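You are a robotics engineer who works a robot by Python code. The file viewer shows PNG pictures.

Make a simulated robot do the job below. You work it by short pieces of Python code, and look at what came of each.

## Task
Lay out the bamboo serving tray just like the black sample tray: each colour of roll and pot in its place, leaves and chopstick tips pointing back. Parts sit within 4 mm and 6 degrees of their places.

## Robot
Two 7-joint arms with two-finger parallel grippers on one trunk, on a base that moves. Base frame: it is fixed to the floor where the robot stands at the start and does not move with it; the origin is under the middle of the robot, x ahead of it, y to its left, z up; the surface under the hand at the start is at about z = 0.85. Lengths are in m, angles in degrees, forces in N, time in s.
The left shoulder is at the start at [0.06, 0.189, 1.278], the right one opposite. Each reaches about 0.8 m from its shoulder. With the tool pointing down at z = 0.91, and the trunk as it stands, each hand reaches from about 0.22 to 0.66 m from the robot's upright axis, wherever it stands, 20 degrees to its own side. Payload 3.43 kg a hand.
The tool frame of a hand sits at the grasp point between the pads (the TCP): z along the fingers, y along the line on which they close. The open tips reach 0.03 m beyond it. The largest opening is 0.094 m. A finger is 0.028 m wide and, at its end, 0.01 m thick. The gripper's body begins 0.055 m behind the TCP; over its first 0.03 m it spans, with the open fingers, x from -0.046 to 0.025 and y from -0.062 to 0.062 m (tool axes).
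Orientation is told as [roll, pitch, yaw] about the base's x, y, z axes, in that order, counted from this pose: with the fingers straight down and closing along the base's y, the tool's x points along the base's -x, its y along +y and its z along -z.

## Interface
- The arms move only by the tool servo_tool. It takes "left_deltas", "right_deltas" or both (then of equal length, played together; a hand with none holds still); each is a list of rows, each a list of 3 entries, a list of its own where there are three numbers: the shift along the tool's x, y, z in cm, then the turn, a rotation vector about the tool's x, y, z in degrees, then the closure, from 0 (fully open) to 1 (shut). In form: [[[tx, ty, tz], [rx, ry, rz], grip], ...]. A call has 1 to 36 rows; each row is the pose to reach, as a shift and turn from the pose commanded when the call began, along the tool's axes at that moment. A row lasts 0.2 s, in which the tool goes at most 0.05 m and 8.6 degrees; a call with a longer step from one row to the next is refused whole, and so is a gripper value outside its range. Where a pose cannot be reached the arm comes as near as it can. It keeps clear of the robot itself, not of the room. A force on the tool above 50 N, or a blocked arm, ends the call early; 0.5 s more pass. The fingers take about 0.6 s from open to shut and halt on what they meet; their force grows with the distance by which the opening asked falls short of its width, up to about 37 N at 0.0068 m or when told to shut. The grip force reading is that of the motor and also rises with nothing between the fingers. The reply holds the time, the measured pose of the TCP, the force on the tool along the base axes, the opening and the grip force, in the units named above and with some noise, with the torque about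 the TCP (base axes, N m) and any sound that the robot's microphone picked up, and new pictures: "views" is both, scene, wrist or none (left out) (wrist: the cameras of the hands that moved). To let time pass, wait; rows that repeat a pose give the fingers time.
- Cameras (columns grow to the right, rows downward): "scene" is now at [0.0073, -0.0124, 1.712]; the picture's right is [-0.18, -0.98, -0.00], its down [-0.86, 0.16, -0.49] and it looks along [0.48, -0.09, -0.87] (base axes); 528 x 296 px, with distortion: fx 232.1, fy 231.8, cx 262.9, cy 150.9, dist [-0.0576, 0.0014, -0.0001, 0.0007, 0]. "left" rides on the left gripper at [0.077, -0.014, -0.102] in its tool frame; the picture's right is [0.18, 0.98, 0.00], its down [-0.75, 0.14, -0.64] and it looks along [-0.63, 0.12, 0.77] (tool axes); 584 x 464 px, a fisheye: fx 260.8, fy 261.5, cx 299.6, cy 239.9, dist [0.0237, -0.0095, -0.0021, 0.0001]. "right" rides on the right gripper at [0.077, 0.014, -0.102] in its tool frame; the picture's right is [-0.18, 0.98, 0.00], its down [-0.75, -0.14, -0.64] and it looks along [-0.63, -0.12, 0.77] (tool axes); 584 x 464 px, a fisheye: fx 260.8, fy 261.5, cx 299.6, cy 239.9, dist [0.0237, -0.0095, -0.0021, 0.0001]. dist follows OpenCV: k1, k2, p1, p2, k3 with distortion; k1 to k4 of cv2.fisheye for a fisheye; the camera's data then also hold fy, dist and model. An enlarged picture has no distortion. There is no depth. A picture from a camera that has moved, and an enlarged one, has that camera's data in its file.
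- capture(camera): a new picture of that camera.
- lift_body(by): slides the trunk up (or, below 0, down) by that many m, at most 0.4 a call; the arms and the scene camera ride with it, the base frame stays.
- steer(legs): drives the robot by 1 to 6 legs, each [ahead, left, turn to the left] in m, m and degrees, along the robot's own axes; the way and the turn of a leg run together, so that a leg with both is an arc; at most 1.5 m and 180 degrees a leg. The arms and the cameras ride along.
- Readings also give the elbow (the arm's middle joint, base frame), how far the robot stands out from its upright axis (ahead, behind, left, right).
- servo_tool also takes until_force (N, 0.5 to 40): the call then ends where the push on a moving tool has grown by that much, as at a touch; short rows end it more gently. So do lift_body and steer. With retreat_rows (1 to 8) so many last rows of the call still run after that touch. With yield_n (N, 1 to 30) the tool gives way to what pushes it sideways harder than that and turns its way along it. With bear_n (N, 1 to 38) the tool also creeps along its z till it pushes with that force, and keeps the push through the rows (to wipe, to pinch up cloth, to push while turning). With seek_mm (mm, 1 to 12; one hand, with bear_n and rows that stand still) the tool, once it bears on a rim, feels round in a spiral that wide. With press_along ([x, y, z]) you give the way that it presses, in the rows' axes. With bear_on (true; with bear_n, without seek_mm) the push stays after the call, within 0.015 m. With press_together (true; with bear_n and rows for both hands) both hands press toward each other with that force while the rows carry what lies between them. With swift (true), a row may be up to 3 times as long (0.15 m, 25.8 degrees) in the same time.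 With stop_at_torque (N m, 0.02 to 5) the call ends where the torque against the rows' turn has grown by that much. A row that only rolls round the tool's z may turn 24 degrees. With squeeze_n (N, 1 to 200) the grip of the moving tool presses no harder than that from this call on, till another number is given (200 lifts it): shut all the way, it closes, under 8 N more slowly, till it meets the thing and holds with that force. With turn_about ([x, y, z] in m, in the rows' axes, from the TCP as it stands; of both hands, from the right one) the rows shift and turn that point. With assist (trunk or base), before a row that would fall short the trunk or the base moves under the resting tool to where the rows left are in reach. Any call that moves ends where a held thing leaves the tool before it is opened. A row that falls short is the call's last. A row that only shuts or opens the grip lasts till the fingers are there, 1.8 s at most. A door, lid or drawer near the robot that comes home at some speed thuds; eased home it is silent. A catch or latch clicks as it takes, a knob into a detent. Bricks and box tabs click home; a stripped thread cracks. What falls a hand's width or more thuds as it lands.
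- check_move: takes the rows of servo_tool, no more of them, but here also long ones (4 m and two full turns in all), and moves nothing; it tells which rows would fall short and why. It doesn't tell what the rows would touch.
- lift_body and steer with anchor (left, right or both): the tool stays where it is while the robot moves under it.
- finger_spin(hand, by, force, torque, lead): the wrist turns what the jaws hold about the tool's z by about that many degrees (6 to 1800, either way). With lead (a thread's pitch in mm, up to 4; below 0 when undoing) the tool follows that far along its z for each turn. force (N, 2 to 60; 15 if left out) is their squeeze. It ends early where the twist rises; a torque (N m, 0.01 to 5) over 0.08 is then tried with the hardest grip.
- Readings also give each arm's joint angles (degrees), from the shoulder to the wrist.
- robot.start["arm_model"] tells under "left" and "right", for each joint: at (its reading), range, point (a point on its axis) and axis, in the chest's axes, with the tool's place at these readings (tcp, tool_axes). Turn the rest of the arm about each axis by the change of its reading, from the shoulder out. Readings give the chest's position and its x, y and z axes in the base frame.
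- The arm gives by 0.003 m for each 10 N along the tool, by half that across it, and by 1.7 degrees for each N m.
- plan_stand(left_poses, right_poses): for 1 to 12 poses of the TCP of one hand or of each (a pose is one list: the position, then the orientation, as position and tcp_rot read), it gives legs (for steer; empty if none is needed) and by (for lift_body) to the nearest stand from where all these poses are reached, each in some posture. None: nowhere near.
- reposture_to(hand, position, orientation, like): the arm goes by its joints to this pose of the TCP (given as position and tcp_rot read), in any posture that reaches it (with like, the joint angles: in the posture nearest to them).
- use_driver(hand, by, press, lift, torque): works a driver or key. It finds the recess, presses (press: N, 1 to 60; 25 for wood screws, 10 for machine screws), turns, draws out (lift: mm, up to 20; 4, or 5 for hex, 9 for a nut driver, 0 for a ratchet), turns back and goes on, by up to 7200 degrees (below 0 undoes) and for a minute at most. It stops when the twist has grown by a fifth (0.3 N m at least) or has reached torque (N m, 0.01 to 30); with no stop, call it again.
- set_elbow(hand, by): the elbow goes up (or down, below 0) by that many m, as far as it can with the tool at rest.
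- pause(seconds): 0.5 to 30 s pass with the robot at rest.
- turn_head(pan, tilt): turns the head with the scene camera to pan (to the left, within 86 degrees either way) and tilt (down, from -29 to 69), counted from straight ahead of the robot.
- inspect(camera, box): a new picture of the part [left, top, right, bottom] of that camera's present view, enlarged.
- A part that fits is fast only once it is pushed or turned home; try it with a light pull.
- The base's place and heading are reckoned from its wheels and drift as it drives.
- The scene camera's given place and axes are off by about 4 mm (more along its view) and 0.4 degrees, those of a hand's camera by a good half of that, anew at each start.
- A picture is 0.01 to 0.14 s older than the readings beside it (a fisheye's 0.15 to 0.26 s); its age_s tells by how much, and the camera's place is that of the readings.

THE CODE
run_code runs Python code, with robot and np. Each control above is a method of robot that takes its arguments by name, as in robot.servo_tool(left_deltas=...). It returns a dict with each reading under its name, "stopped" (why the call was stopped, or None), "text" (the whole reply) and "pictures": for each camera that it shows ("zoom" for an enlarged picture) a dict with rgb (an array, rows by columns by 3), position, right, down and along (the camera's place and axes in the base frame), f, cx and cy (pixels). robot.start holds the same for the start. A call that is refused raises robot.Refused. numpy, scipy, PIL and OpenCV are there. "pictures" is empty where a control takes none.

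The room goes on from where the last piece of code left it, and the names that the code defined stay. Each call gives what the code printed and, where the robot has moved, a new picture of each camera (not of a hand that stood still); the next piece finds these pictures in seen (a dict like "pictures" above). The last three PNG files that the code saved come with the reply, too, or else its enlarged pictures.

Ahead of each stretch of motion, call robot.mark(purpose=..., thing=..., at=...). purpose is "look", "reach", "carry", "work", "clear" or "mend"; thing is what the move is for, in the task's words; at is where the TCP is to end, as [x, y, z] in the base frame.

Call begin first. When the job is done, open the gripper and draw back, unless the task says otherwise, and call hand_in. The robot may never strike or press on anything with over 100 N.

Request:
begin()

```text
The code runs in /workdir/runs/start0.
t: 0.0
left_position: [0.4067, 0.0768, 1.1199]
left_tcp_rot: [0.0, 0.0, 0.0]
left_ft_force: [-0.6, 0.0, 0.1]
left_wrist_torque: [-0.02, -0.01, 0.03]
left_gripper_width: 0.0939
left_finger_force: 0.1
left_joint angles: [-18.0, 20.7, 18.0, 107.0, 0.0, 34.3, 18.0]
left_elbow: [0.2328, 0.1345, 1.5273]
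right_position: [0.3005, -0.1803, 1.1089]
right_tcp_rot: [0.0, 0.1, 0.1]
right_ft_force: [-0.6, 0.3, 0.1]
right_wrist_torque: [0.02, 0.03, -0.01]
right_gripper_width: 0.0943
right_finger_force: 0.0
right_joint angles: [-2.0, -1.2, 32.5, 127.4, 0.0, 21.2, 2.1]
right_elbow: [0.1688, -0.1869, 1.5522]
trunk travel left (down, up): [-0.85, 0.14]
robot x, y, heading: [0.0023, -0.0007, 0.2]
stands out: [0.458, 0.23, 0.271, 0.257]
chest position: [0.0017, 0.0001, 1.278]
chest axes: [[1.0, 0.0, -0.0012], [0.0, 1.0, 0.0003], [0.0012, -0.0003, 1.0]]
head pan, tilt: [-10.3, 60.8]
at 0 s; pictures: scene, right, left
```

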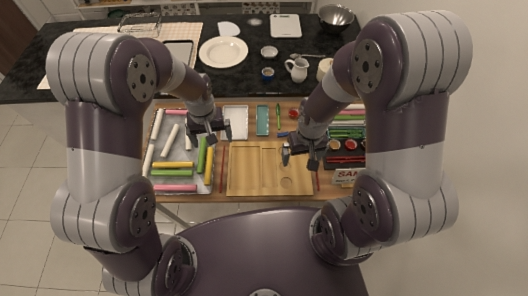

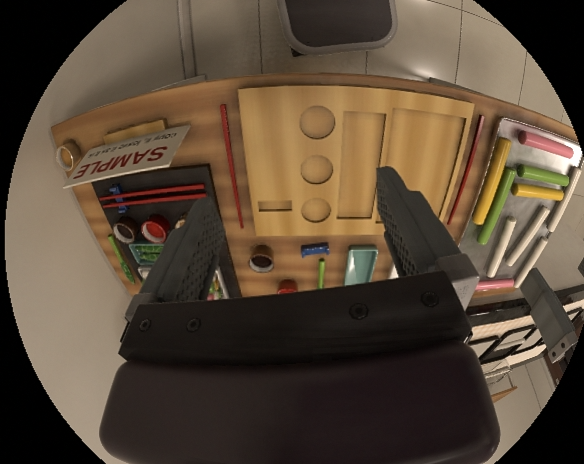

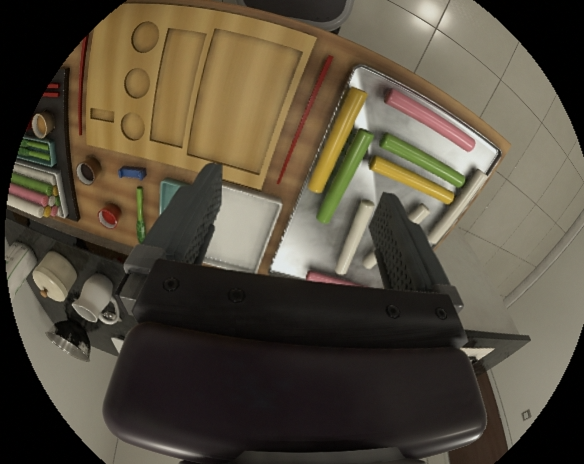

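```python
import cv2, json
from PIL import Image
print(robot.start.keys())
for k,v in robot.start['pictures'].items():
    print(k, {a:(b if a!='rgb' else b.shape) for a,b in v.items()})
r=robot.inspect(camera='scene', box=[130,85,270,205]); print(r['text']); Image.fromarray(r['pictures']['zoom']['rgb']).save('a.png')
print({a:(b if a!='rgb' else b.shape) for a,b in r['pictures']['zoom'].items()})
r=robot.inspect(camera='scene', box=[250,85,390,205]); Image.fromarray(r['pictures']['zoom']['rgb']).save('b.png')
r=robot.inspect(camera='right', box=[50,100,250,310]); Image.fromarray(r['pictures']['zoom']['rgb']).save('c.png')
```

```text
dict_keys(['stopped', 'text', 't', 'left_position', 'left_tcp_rot', 'left_ft_force', 'left_wrist_torque', 'left_gripper_width', 'left_finger_force', 'left_joint angles', 'left_elbow', 'right_position', 'right_tcp_rot', 'right_ft_force', 'right_wrist_torque', 'right_gripper_width', 'right_finger_force', 'right_joint angles', 'right_elbow', 'trunk travel left (down, up)', 'robot x, y, heading', 'stands out', 'chest position', 'chest axes', 'head pan, tilt', 'pictures', 'arm_model'])
scene {'position': array([ 0.0073, -0.0124,  1.712 ]), 'right': array([-1.791e-01, -9.838e-01, -1.000e-04]), 'down': array([-0.8593,  0.1565, -0.487 ]), 'along': array([ 0.4791, -0.0871, -0.8734]), 'f': 232.1, 'cx': 262.9, 'cy': 150.9, 'fy': 231.8, 'dist': array([-0.0576,  0.0014, -0.0001,  0.0007,  0.    ]), 'model': 'radial', 'age_s': 0.023, 'rgb': (296, 528, 3)}
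right {'position': array([ 0.2238, -0.1647,  1.2106]), 'right': array([ 0.1848,  0.9828, -0.0011]), 'down': array([ 0.7533, -0.1409,  0.6425]), 'along': array([ 0.6313, -0.1195, -0.7663]), 'f': 260.8, 'cx': 299.6, 'cy': 239.9, 'fy': 261.5, 'dist': array([ 0.0237, -0.0095, -0.0021,  0.0001]), 'model': 'fisheye', 'age_s': 0.172, 'rgb': (464, 584, 3)}
left {'position': array([0.3307, 0.0609, 1.2208]), 'right': array([-1.836e-01,  9.830e-01,  9.000e-04]), 'down': array([0.7541, 0.1403, 0.6417]), 'along': array([ 0.6305,  0.1185, -0.767 ]), 'f': 260.8, 'cx': 299.6, 'cy': 239.9, 'fy': 261.5, 'dist': array([ 0.0237, -0.0095, -0.0021,  0.0001]), 'model': 'fisheye', 'age_s': 0.222, 'rgb': (464, 584, 3)}
2.41 times; it has an f, cx and cy of its own
{'position': array([ 0.0073, -0.0124,  1.712 ]), 'right': array([-1.791e-01, -9.838e-01, -1.000e-04]), 'down': array([-0.8593,  0.1565, -0.487 ]), 'along': array([ 0.4791, -0.0871, -0.8734]), 'f': 558.3, 'cx': 419.5, 'cy': 162.6, 'age_s': 0.023, 'rgb': (296, 528, 3)}
at 0 s; pictures: a.png, b.png, c.png
```

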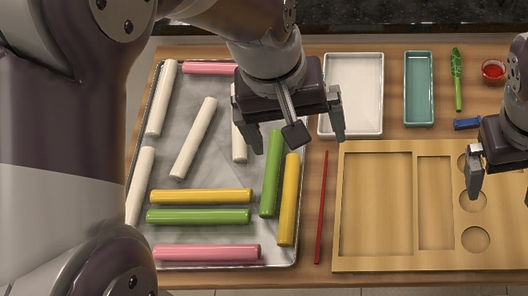

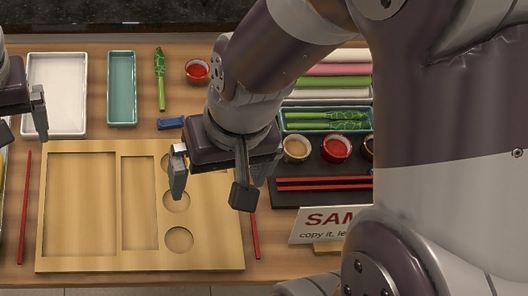

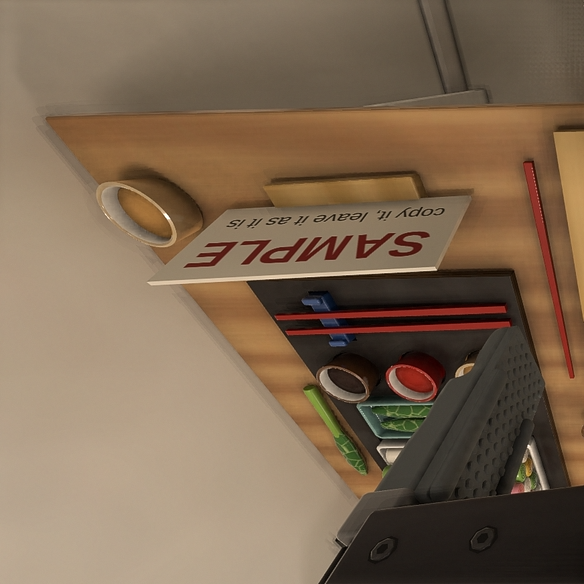

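```python
from scipy.spatial.transform import Rotation as Rot
def project(cam, P):
    P=np.asarray(P,float); d=P-np.asarray(cam['position'])
    x=d@np.asarray(cam['right']); y=d@np.asarray(cam['down']); z=d@np.asarray(cam['along'])
    f=cam['f']; fy=cam.get('fy',f); m=cam.get('model')
    if m=='fisheye':
        k=cam['dist']; r=np.hypot(x,y); th=np.arctan2(r,z)
        td=th*(1+k[0]*th**2+k[1]*th**4+k[2]*th**6+k[3]*th**8)
        s=td/np.maximum(r,1e-9); u=x*s; v=y*s
    else:
        u=x/z; v=y/z
        if m=='radial':
            k1,k2,p1,p2,k3=cam['dist']; r2=u*u+v*v; s=1+k1*r2+k2*r2**2+k3*r2**3
            u,v=u*s+2*p1*u*v+p2*(r2+2*u*u), v*s+p1*(r2+2*v*v)+2*p2*u*v
    return np.stack([f*u+cam['cx'],fy*v+cam['cy']],-1)
def ray(cam,uv):
    f=cam['f']; fy=cam.get('fy',f); m=cam.get('model')
    u=(uv[0]-cam['cx'])/f; v=(uv[1]-cam['cy'])/fy
    if m=='fisheye':
        k=cam['dist']; td=np.hypot(u,v); th=td
        for i in range(30): th=td/(1+k[0]*th**2+k[1]*th**4+k[2]*th**6+k[3]*th**8)
        d=np.array([u/max(td,1e-9)*np.sin(th),v/max(td,1e-9)*np.sin(th),np.cos(th)])
    else:
        if m=='radial':
            K=np.eye(3); u,v=cv2.undistortPoints(np.array([[[u,v]]],float),K,np.array(cam['dist']))[0,0]
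        d=np.array([u,v,1.])
    d=d[0]*np.asarray(cam['right'])+d[1]*np.asarray(cam['down'])+d[2]*np.asarray(cam['along'])
    return d/np.linalg.norm(d)
def onz(cam,uv,z):
    d=ray(cam,uv); p=np.asarray(cam['position']); return p+d*(z-p[2])/d[2]
def tri(obs):
    A=np.zeros((3,3)); b=np.zeros(3)
    for cam,uv in obs:
        d=ray(cam,uv); M=np.eye(3)-np.outer(d,d); A+=M; b+=M@np.asarray(cam['position'])
    P=np.linalg.solve(A,b)
    return P,[np.round(project(c,P)-np.array(uv),1) for c,uv in obs]
def ortho(cam,z,x0,x1,y0,y1,res=0.001,grid=0.05):
    # picture: up=+x, left=+y
    xs=np.arange(x1,x0,-res); ys=np.arange(y1,y0,-res)
    X,Y=np.meshgrid(xs,ys,indexing='ij'); P=np.stack([X,Y,np.full_like(X,z)],-1)
    uv=project(cam,P).astype(np.float32)
    im=cv2.remap(np.ascontiguousarray(cam['rgb']),uv[...,0],uv[...,1],cv2.INTER_CUBIC)
    if grid:
        for x in np.arange(np.ceil(x0/grid)*grid,x1,grid):
            r=int(round((x1-x)/res)); cv2.line(im,(0,r),(8,r),(0,255,255),1); cv2.putText(im,'%.2f'%x,(10,r+4),0,0.4,(0,255,255),1)
            for y in np.arange(np.ceil(y0/grid)*grid,y1,grid):
                c=int(round((y1-y)/res)); cv2.drawMarker(im,(c,r),(0,255,255),cv2.MARKER_CROSS,5,1)
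        for y in np.arange(np.ceil(y0/grid)*grid,y1,grid):
            c=int(round((y1-y)/res)); cv2.putText(im,'%.2f'%y,(c-16,12),0,0.4,(0,255,255),1)
    return im
def save(im,n): Image.fromarray(im).save(n)
S0=robot.start['pictures']
for n,c in zip('abc',['scene','left','right']):
    save(ortho(S0[c],0.85,0.2,0.7,-0.6,0.5),n+'.png')
print(json.dumps(robot.start['arm_model'],default=lambda o:np.asarray(o).tolist()))
```

```text
{"left": {"at": [-17.96, 20.67, 18.05, 107.01, 0.0, 34.27, 17.96], "range": [[-129.0, 129.0], [-18.0, 155.0], [-26.0, 95.0], [2.0, 147.0], [-164.0, 164.0], [-115.0, 55.0], [-172.0, 172.0]], "point": [[0.0586, 0.1892, -0.0996], [0.0585, 0.1892, 0.0004], [0.1117, 0.172, 0.149], [0.2317, 0.1331, 0.2514], [0.3054, 0.1092, 0.1995], [0.4041, 0.0772, 0.0476], [0.4042, 0.0772, -0.0224]], "axis": [[-0.0012, 0.0003, 1.0], [0.3083, 0.9513, 0.0001], [0.3083, 0.9513, 0.0001], [0.3083, 0.9513, 0.0001], [-0.5367, 0.1739, 0.8257], [0.3083, 0.9513, 0.0001], [-0.0013, 0.0003, 1.0]], "slides": [false, false, false, false, false, false, false], "tcp": [0.4044, 0.0772, -0.1574], "tool_axes": [[-1.0, 0.0001, -0.0013], [0.0001, 1.0, -0.0003], [0.0013, -0.0003, -1.0]]}, "right": {"at": [-2.02, -1.17, 32.52, 127.45, -0.05, 21.2, 2.07], "range": [[-129.0, 129.0], [-18.0, 155.0], [-26.0, 95.0], [2.0, 147.0], [-164.0, 164.0], [-115.0, 55.0], [-172.0, 172.0]], "point": [[0.0586, -0.1885, -0.0995], [0.0585, -0.1884, 0.0005], [0.0551, -0.1885, 0.1593], [0.1671, -0.1845, 0.2769], [0.2308, -0.1823, 0.2089], [0.2975, -0.18, 0.0375], [0.2975, -0.1801, -0.0325]], "axis": [[0.0012, -0.0003, -1.0], [-0.0352, 0.9994, -0.0003], [-0.0352, 0.9994, -0.0003], [-0.0352, 0.9994, -0.0003], [0.3626, 0.0124, -0.9319], [-0.0359, 0.9994, -0.0006], [0.0012, -0.0006, -1.0]], "slides": [false, false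, false, false, false, false, false], "tcp": [0.2977, -0.1801, -0.1675], "tool_axes": [[-1.0, 0.0001, -0.0012], [0.0001, 1.0, -0.0006], [0.0012, -0.0006, -1.0]]}}
at 0 s; pictures: a.png, b.png, c.png
```

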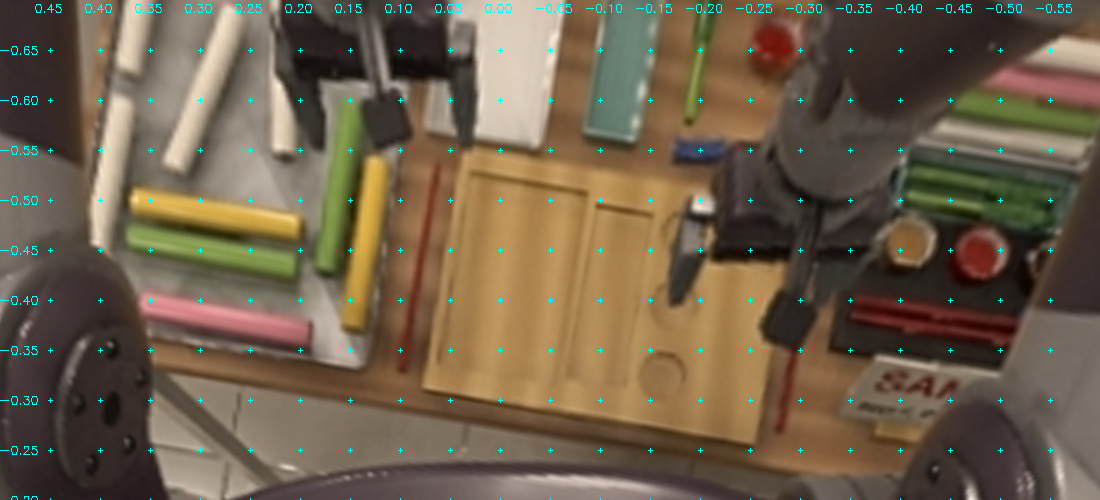

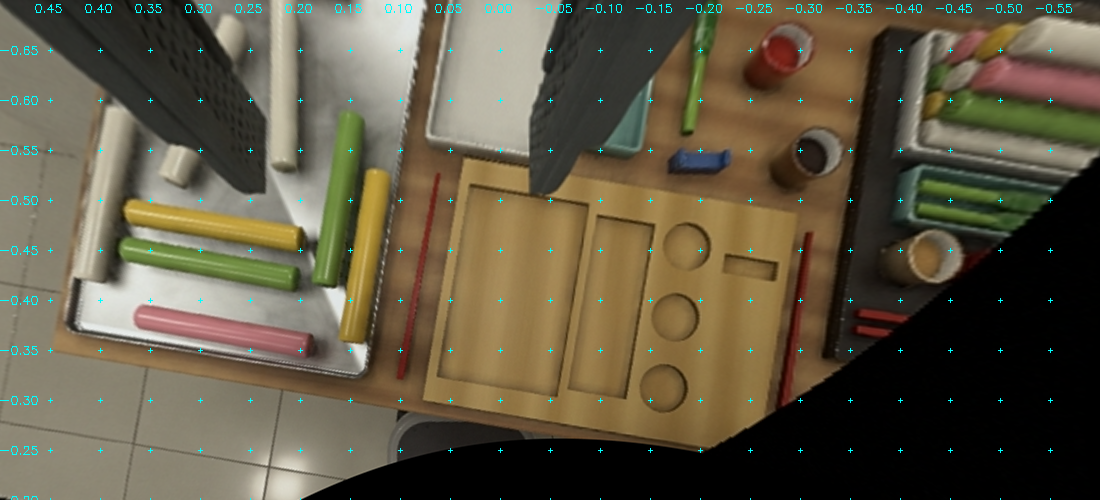

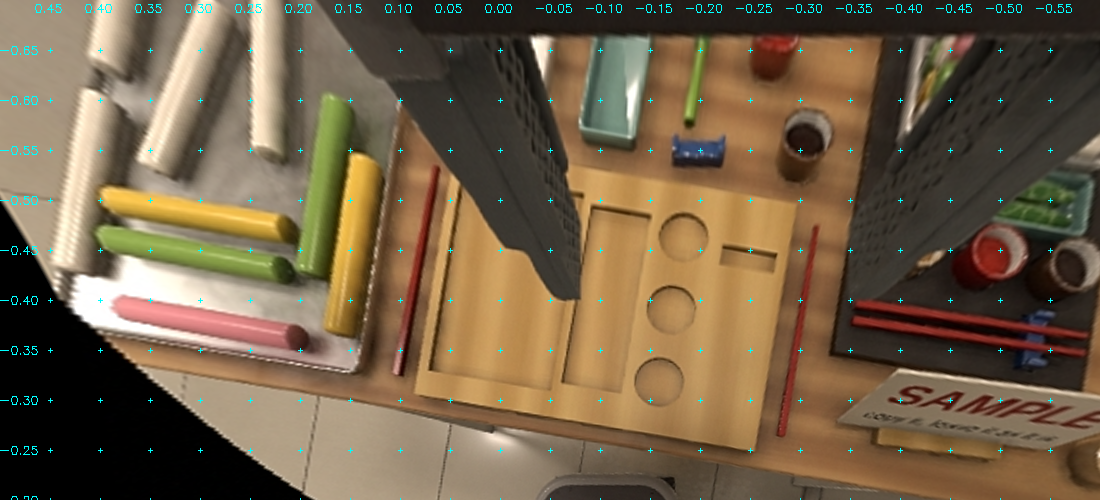

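```python
def zoom(cam,box,n=None,rot=False):
    r=robot.inspect(camera=cam, box=box); z=r['pictures']['zoom']
    if n: save(z['rgb'][::-1,::-1].copy() if rot else z['rgb'],n)
    return z
zl1=zoom('left',[0,130,100,230],'a.png',True)
zs1=zoom('scene',[300,90,390,150],'b.png')
zr1=zoom('right',[90,180,240,310],'c.png',True)
```

```text
at 0 s; pictures: a.png, b.png, c.png
```

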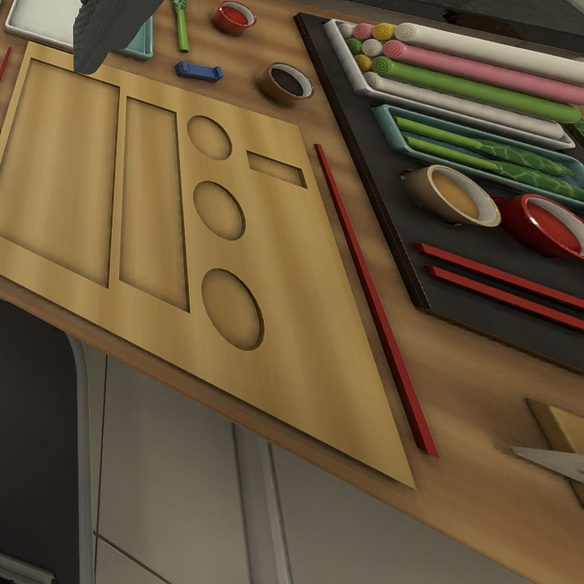

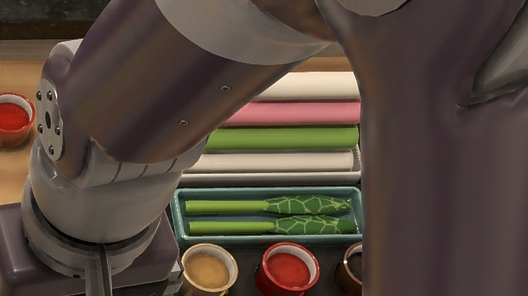

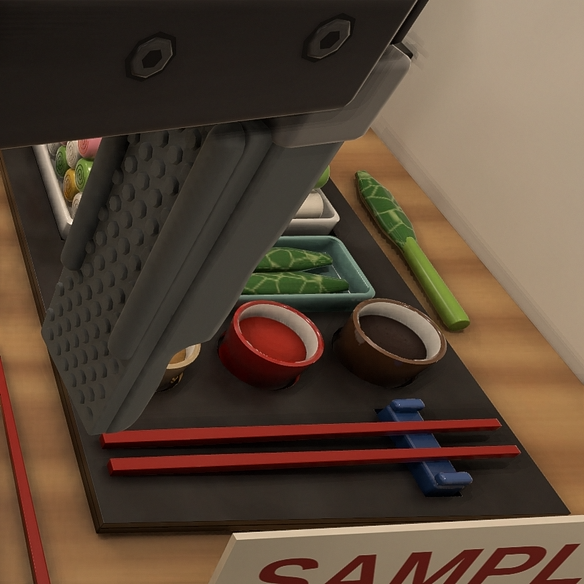

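```python
zl2=zoom('left',[40,175,80,222],'a.png',True)
zl3=zoom('left',[5,160,85,230],'b.png',True)
zr2=zoom('right',[195,255,240,305],'c.png',True)
print(zl2['f'],zl3['f'],zr2['f'])
```

```text
1282.2 278.7 2178.6
at 0 s; pictures: a.png, b.png, c.png
```

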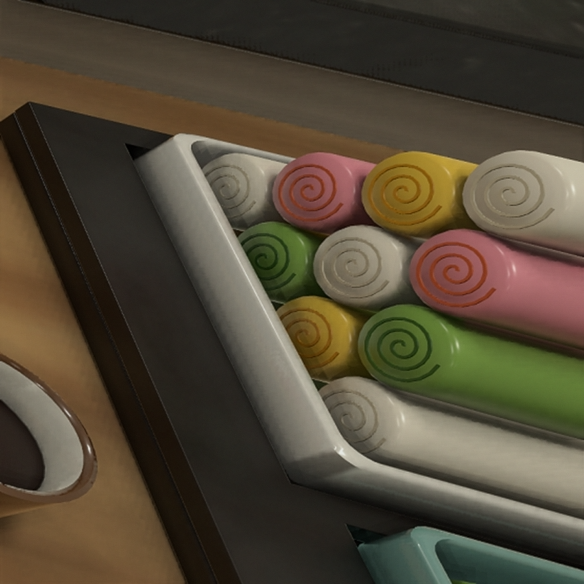

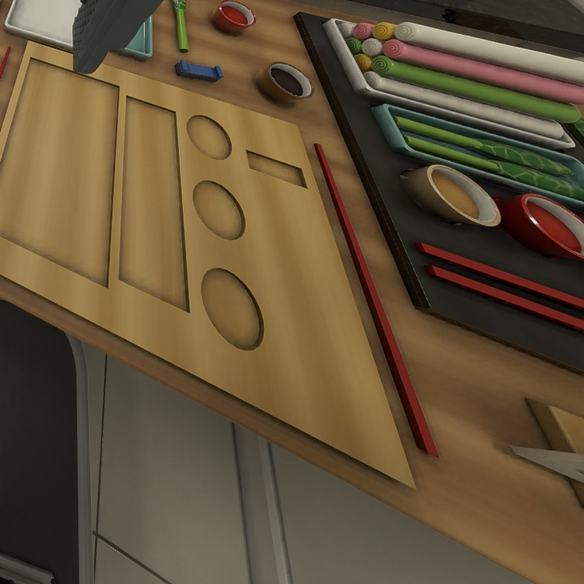

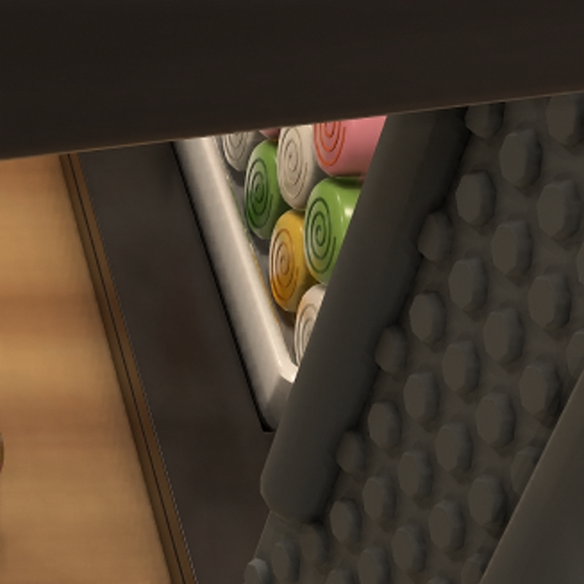

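```python
import time
def tiles(camname, cam, P, size=None):
    # enlarged tiles that cover the points P
    H,W=cam['rgb'].shape[:2]
    uv=project(cam,P.reshape(-1,3)); 
    front=((P.reshape(-1,3)-cam['position'])@cam['along'])>0.03
    ok=front&(uv[:,0]>=0)&(uv[:,0]<W)&(uv[:,1]>=0)&(uv[:,1]<H)
    uv=uv[ok]
    if camname=='scene': sx,sy=(size or 88),int((size or 88)*296/528)
    else: sx=sy=size or 100
    stx,sty=int(sx*0.88),int(sy*0.88)
    o=uv.min(0)-3
    idx=np.unique(np.floor((uv-o)/[stx,sty]).astype(int),axis=0)
    out=[]
    for i,j in idx:
        l=o[0]+i*stx-(sx-stx)/2; t=o[1]+j*sty-(sy-sty)/2
        l=min(max(l,0),W-sx); t=min(max(t,0),H-sy)
        try: out.append(robot.inspect(camera=camname,box=[int(l),int(t),int(l+sx),int(t+sy)])['pictures']['zoom'])
        except robot.Refused as e: pass
    return out
def sample(cams,P):
    # best (sharpest) picture per point
    best=np.zeros(P.shape[:-1]); out=np.zeros(P.shape[:-1]+(3,),np.uint8)
    for c in cams:
        H,W=c['rgb'].shape[:2]
        z=(P-c['position'])@c['along']
        with np.errstate(all='ignore'): uv=np.nan_to_num(project(c,P)).clip(-1e4,1e4).astype(np.float32)
        ok=(z>0.01)&(uv[...,0]>1)&(uv[...,0]<W-2)&(uv[...,1]>1)&(uv[...,1]<H-2)
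        sc=c['f']*(0.01 if c.get('model') else 1)
        m=ok&(sc>best)
        if m.any():
            im=cv2.remap(np.ascontiguousarray(c['rgb']),uv[...,0],uv[...,1],cv2.INTER_LINEAR)
            out[m]=im[m]; best[m]=sc
    return out
TH=np.radians(-8.4)
def T2B(u,v,z): 
    u=np.asarray(u,float); v=np.asarray(v,float)
    return np.stack([u*np.cos(TH)-v*np.sin(TH),u*np.sin(TH)+v*np.cos(TH),np.zeros_like(u)+z],-1)
def B2T(p):
    p=np.asarray(p,float); return np.stack([p[...,0]*np.cos(TH)+p[...,1]*np.sin(TH),-p[...,0]*np.sin(TH)+p[...,1]*np.cos(TH),p[...,2]],-1)
def gridT(z,u0,u1,v0,v1,res):
    U,V=np.meshgrid(np.arange(u1,u0,-res),np.arange(v1,v0,-res),indexing='ij'); return T2B(U,V,z)
def orthoT(cams,z,u0,u1,v0,v1,res=0.0005,grid=0.02):
    im=sample(cams,gridT(z,u0,u1,v0,v1,res))
    if grid:
        for x in np.arange(np.ceil(u0/grid-1e-6)*grid,u1,grid):
            r=int(round((u1-x)/res)); cv2.putText(im,'%d'%round(x*1000),(2,r+4),0,0.38,(0,255,255),1)
            for y in np.arange(np.ceil(v0/grid-1e-6)*grid,v1,grid):
                c=int(round((v1-y)/res)); cv2.drawMarker(im,(c,r),(0,255,255),cv2.MARKER_CROSS,5,1)
        for y in np.arange(np.ceil(v0/grid-1e-6)*grid,v1,grid):
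            c=int(round((v1-y)/res)); cv2.putText(im,'%d'%round(y*1000),(c-14,12),0,0.38,(0,255,255),1)
    return im
t0=time.time()
G=gridT(0.86,0.25,0.85,-0.62,0.55,0.01)
V0={}
for c in ['scene','left','right']:
    V0[c]=[S0[c]]+tiles(c,S0[c],G); print(c,len(V0[c]),time.time()-t0)
save(orthoT(V0['scene'],0.86,0.26,0.82,-0.1,0.52,0.0005,0.04),'a.png')
save(orthoT(V0['scene'],0.86,0.26,0.82,-0.6,0.02,0.0005,0.04),'b.png')
save(orthoT(V0['left'],0.86,0.26,0.82,-0.1,0.52,0.0005,0.04),'c.png')
```

```text
scene 13 8.965446472167969
left 26 42.30475831031799
right 24 78.6710991859436
at 0 s; pictures: a.png, b.png, c.png
```

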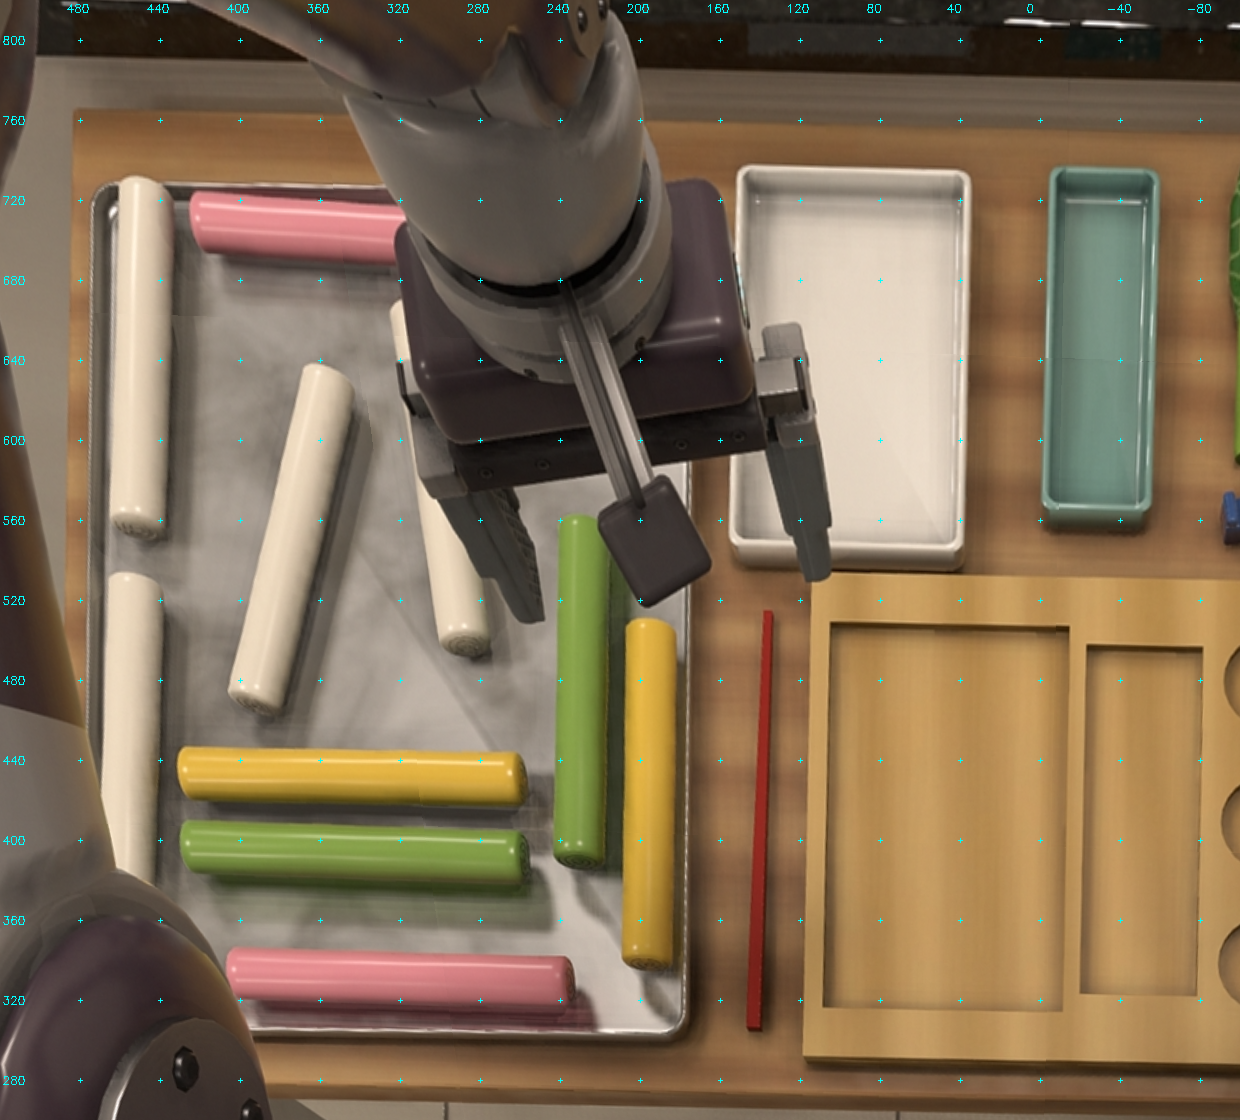

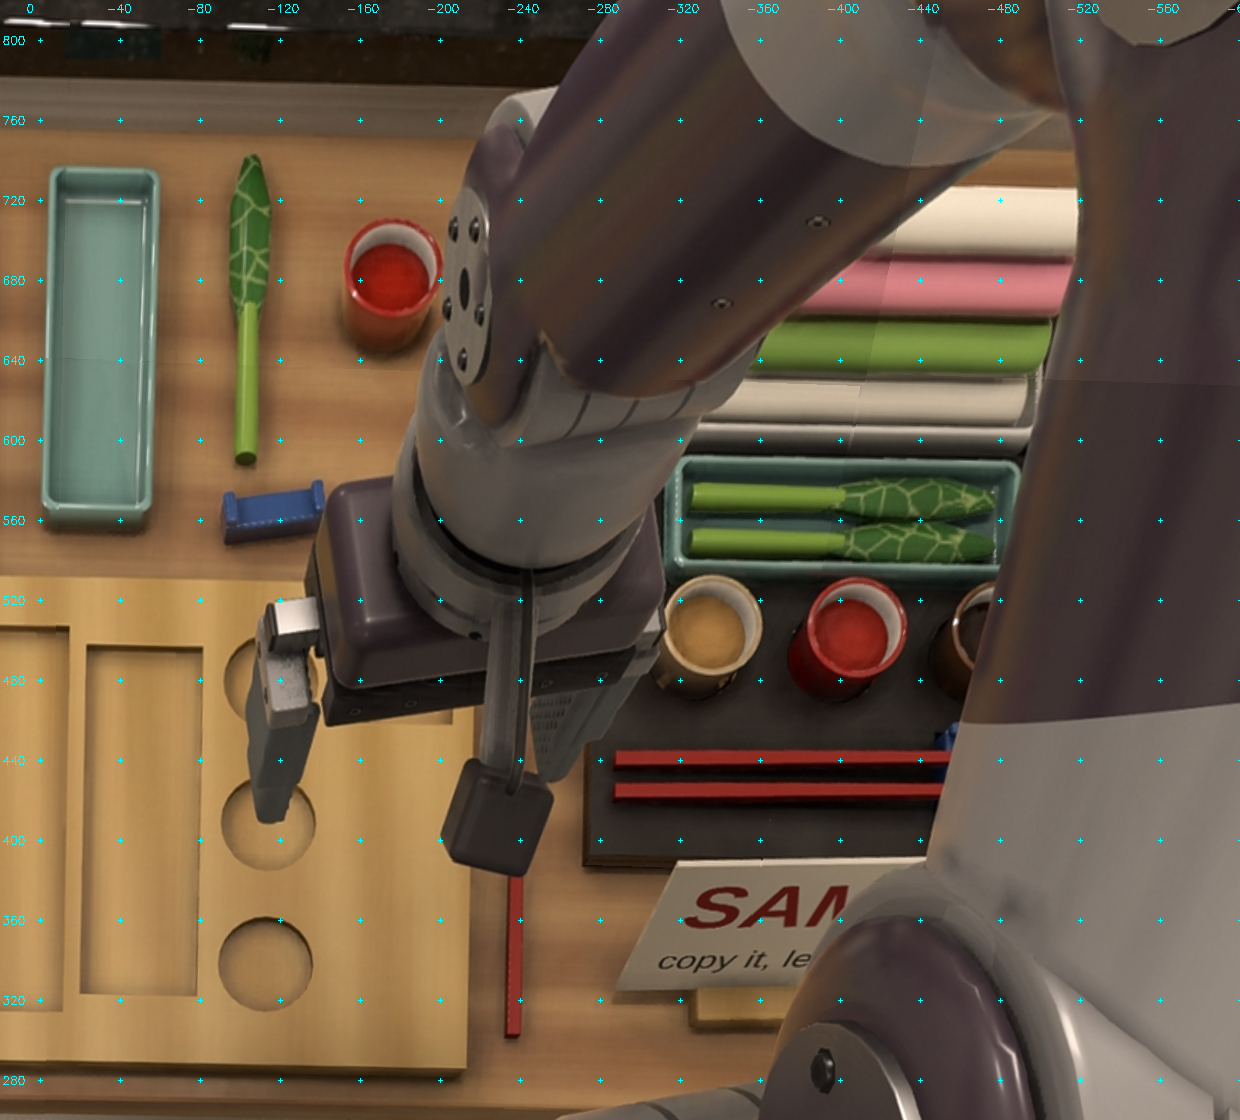

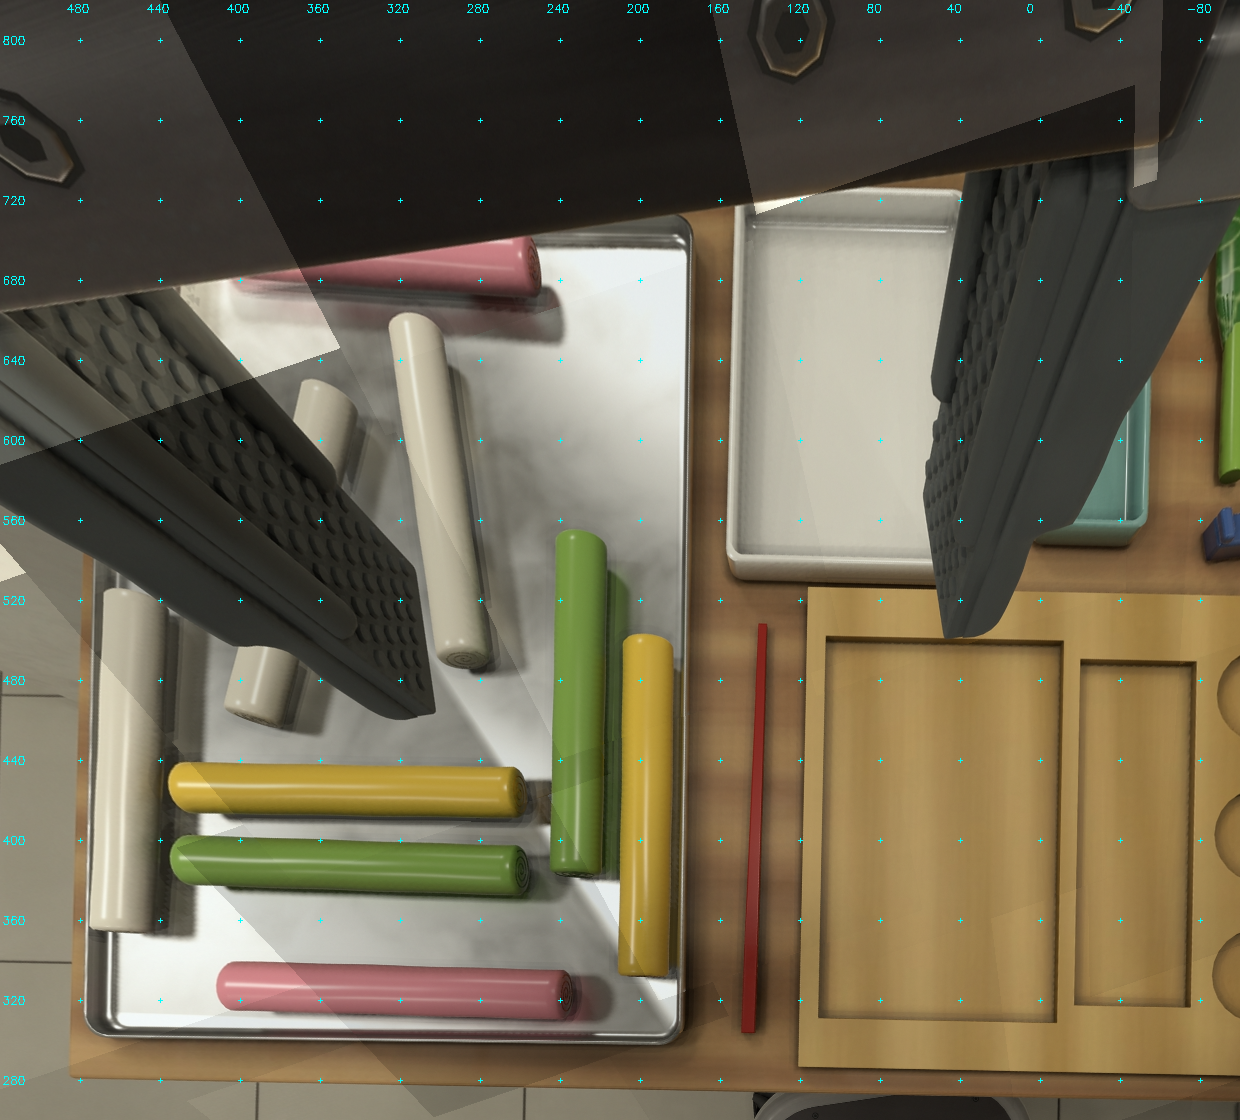

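```python
save(orthoT(V0['right'],0.86,0.26,0.82,-0.1,0.52,0.0005,0.04),'a.png')
save(orthoT(V0['right'],0.86,0.26,0.82,-0.6,0.02,0.0005,0.04),'b.png')
save(orthoT(V0['left'],0.86,0.26,0.82,-0.6,0.02,0.0005,0.04),'c.png')
```

```text
at 0 s; pictures: a.png, b.png, c.png
```

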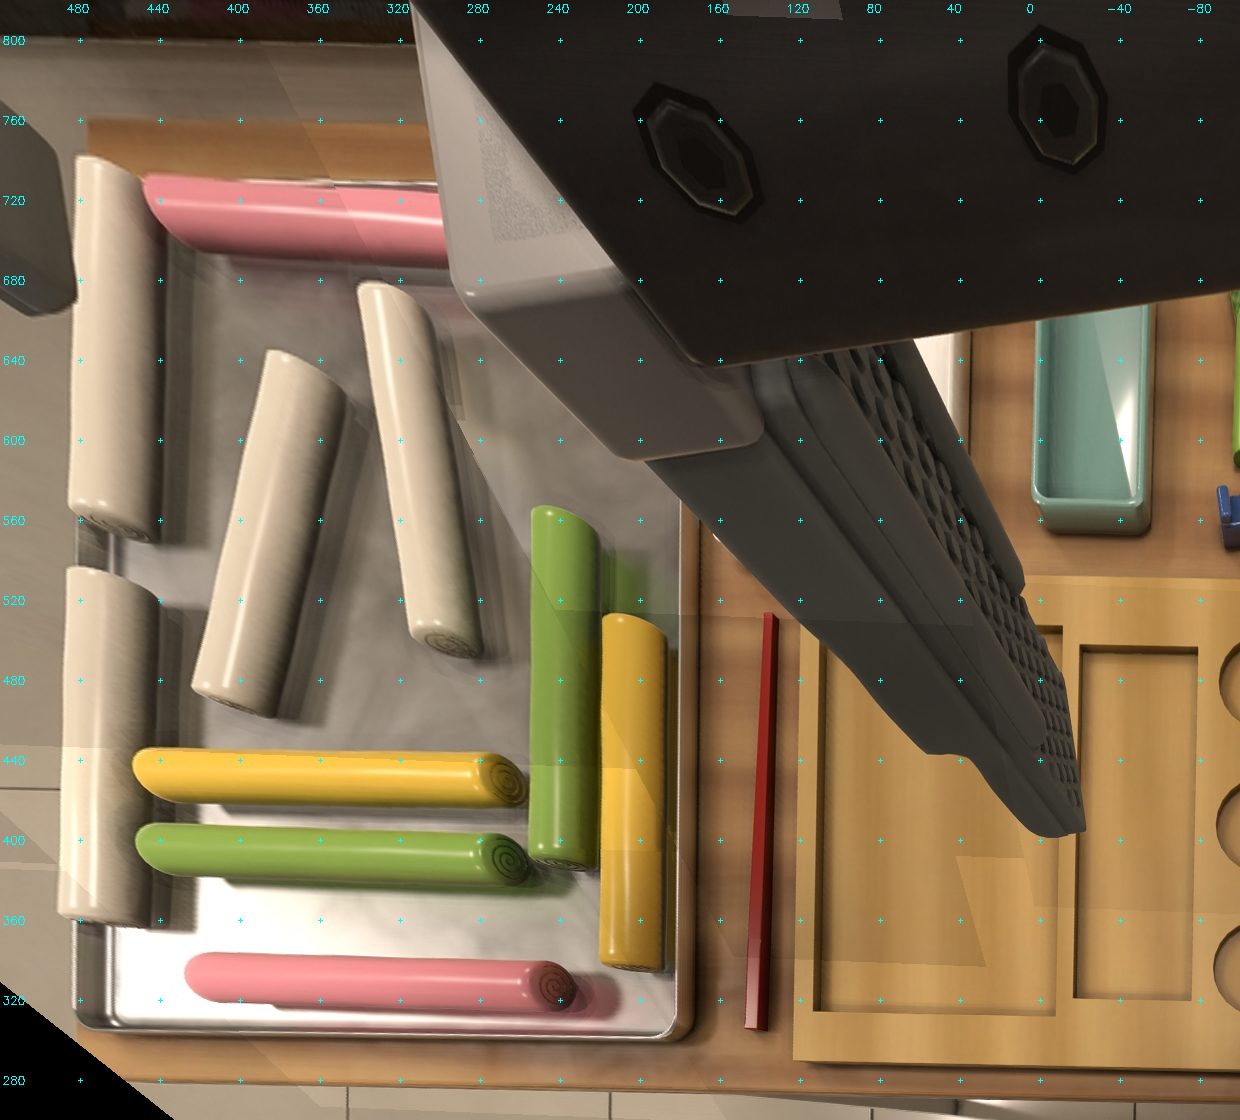

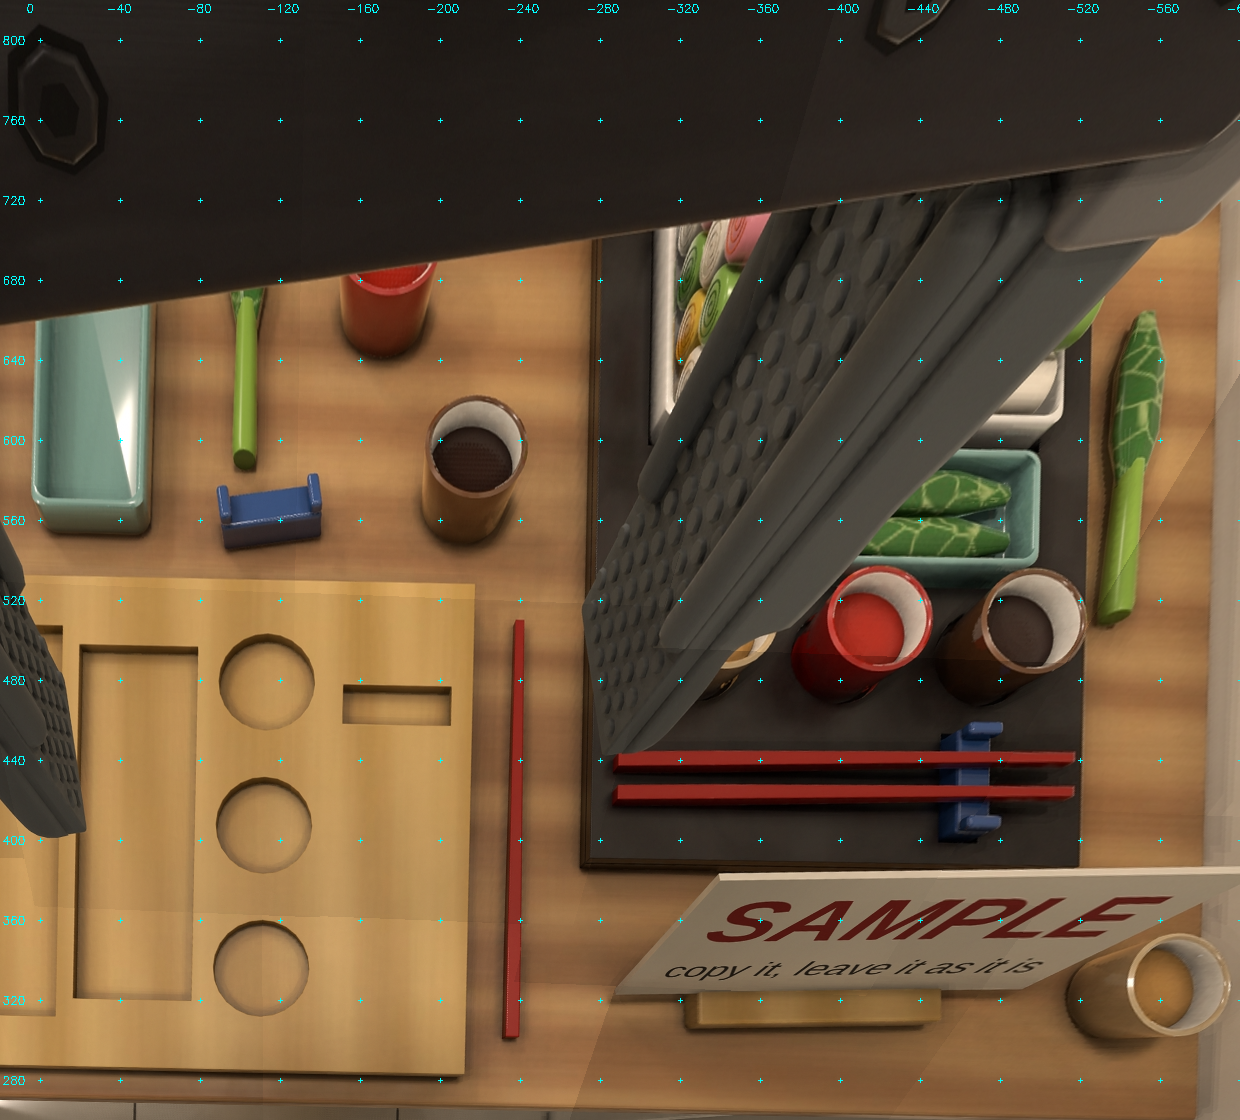

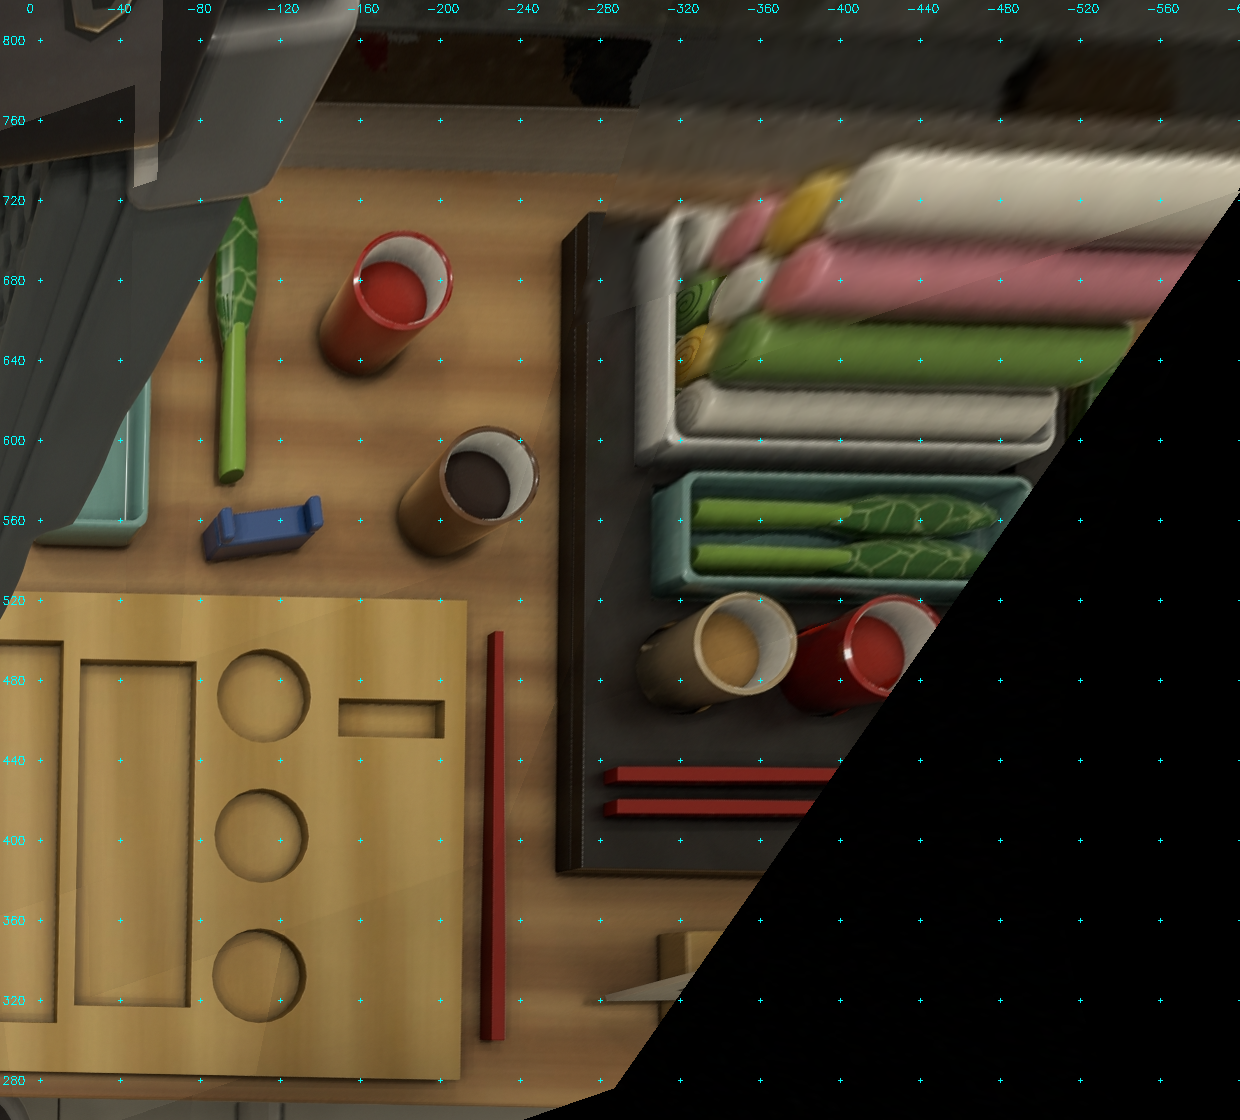

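```python
R0=np.diag([-1.,1,-1])
def Rtool(rpy): return Rot.from_euler('xyz',rpy,degrees=True).as_matrix()@R0
def toolframe(cam,hand):
    # tool pose implied by the camera's given place
    s=1 if hand=='left' else -1
    return None
NOM={}
for h in ['left','right']:
    c=S0[h]; Rc=np.stack([c['right'],c['down'],c['along']],1)
    Rt=Rtool(robot.start[h+'_tcp_rot']); pt=np.array(robot.start[h+'_position'])
    print(h, Rt.T@(c['position']-pt), '\n', Rt.T@Rc)
print(robot.start['left_position'],robot.start['left_tcp_rot'])
for h in ['left','right']:
    print([ (np.round(c['position'],4).tolist(), np.round(c['along'],4).tolist()) for c in V0[h][:5]])
```

```text
left [ 0.076  -0.0159 -0.1009] 
 [[ 1.836e-01 -7.541e-01 -6.305e-01]
 [ 9.830e-01  1.403e-01  1.185e-01]
 [-9.000e-04 -6.417e-01  7.670e-01]]
right [ 0.07685004  0.01573384 -0.10156603] 
 [[-1.86516663e-01 -7.51930415e-01 -6.32426956e-01]
 [ 9.82475966e-01 -1.42214541e-01 -1.20601644e-01]
 [ 7.74468357e-04 -6.43813346e-01  7.65197373e-01]]
[0.4067, 0.0768, 1.1199] [0.0, 0.0, 0.0]
[([0.3307, 0.0609, 1.2208], [0.6305, 0.1185, -0.767]), ([0.3307, 0.0609, 1.2208], [0.6305, 0.1185, -0.767]), ([0.3307, 0.0609, 1.2208], [0.6305, 0.1185, -0.767]), ([0.3307, 0.0609, 1.2208], [0.6305, 0.1185, -0.767]), ([0.3307, 0.0609, 1.2208], [0.6305, 0.1185, -0.767])]
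[([0.2238, -0.1647, 1.2106], [0.6313, -0.1195, -0.7663]), ([0.2238, -0.1647, 1.2106], [0.6313, -0.1195, -0.7663]), ([0.2238, -0.1647, 1.2106], [0.6313, -0.1195, -0.7663]), ([0.2238, -0.1647, 1.2106], [0.6313, -0.1195, -0.7663]), ([0.2238, -0.1647, 1.2106], [0.6313, -0.1195, -0.7663])]
at 0 s; pictures: none, as the robot has not moved
```

```python
for i in range(3):
    r=robot.capture(camera='left'); print(r['text'][:300], r['pictures']['left']['position'], [k for k in r.keys()][:8])
print(robot.check_move(left_deltas=[[[0,0,1],[0,0,0],0]])['text'])
def camR(c): return np.stack([c['right'],c['down'],c['along']],1)
def nomR(h):
    s=1 if h=='left' else -1
    r=np.array([0.1842*s,0.9829,0.0]); a=np.array([-0.6305,0.1182*s,0.767]); a-=r*(a@r); a/=np.linalg.norm(a)
    return np.stack([r,np.cross(a,r),a],1)
NP={'left':np.array([0.0765,-0.0143,-0.1017]),'right':np.array([0.0765,0.0143,-0.1017])}
def intool(c,h,dp=np.zeros(3),dr=np.zeros(3)):
    d=dict(c); R=Rot.from_rotvec(dr).as_matrix()@nomR(h)
    d['position']=NP[h]+dp; d['right'],d['down'],d['along']=R.T; return d
FT={}
for h in ['left','right']:
    X,Z=np.meshgrid(np.arange(-0.02,0.02,0.002),np.arange(-0.05,0.036,0.002))
    P=np.concatenate([np.stack([X,np.full_like(X,y),Z],-1) for y in (-0.047,0.047)])
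    FT[h]=[S0[h]]+tiles(h,intool(S0[h],h),P)
def fingerface(cams,h,y,dp=np.zeros(3),dr=np.zeros(3),res=0.0001):
    Z,X=np.meshgrid(np.arange(-0.05,0.04,res),np.arange(-0.025,0.025,res),indexing='ij')
    im=sample([intool(c,h,dp,dr) for c in cams],np.stack([X,np.full_like(X,y),Z],-1))
    im=(255*(im/255.)**0.6).astype(np.uint8)
    for x in (-0.014,0,0.014): 
        for z in np.arange(-0.04,0.035,0.01): cv2.drawMarker(im,(int(round((x+0.025)/res)),int(round((z+0.05)/res))),(0,255,255),cv2.MARKER_CROSS,9,1)
    return im
for n,h in zip('ab',['left','right']):
    save(np.hstack([fingerface(FT[h],h,-0.047),fingerface(FT[h],h,0.047)]),n+'.png')
```

```text
taken [0.3307 0.0609 1.2208] ['stopped', 'text', 'taken', 'pictures']
taken [0.3307 0.0609 1.2208] ['stopped', 'text', 'taken', 'pictures']
taken [0.3307 0.0609 1.2208] ['stopped', 'text', 'taken', 'pictures']
every row is in reach
at 0 s; pictures: scene, a.png, b.png
```

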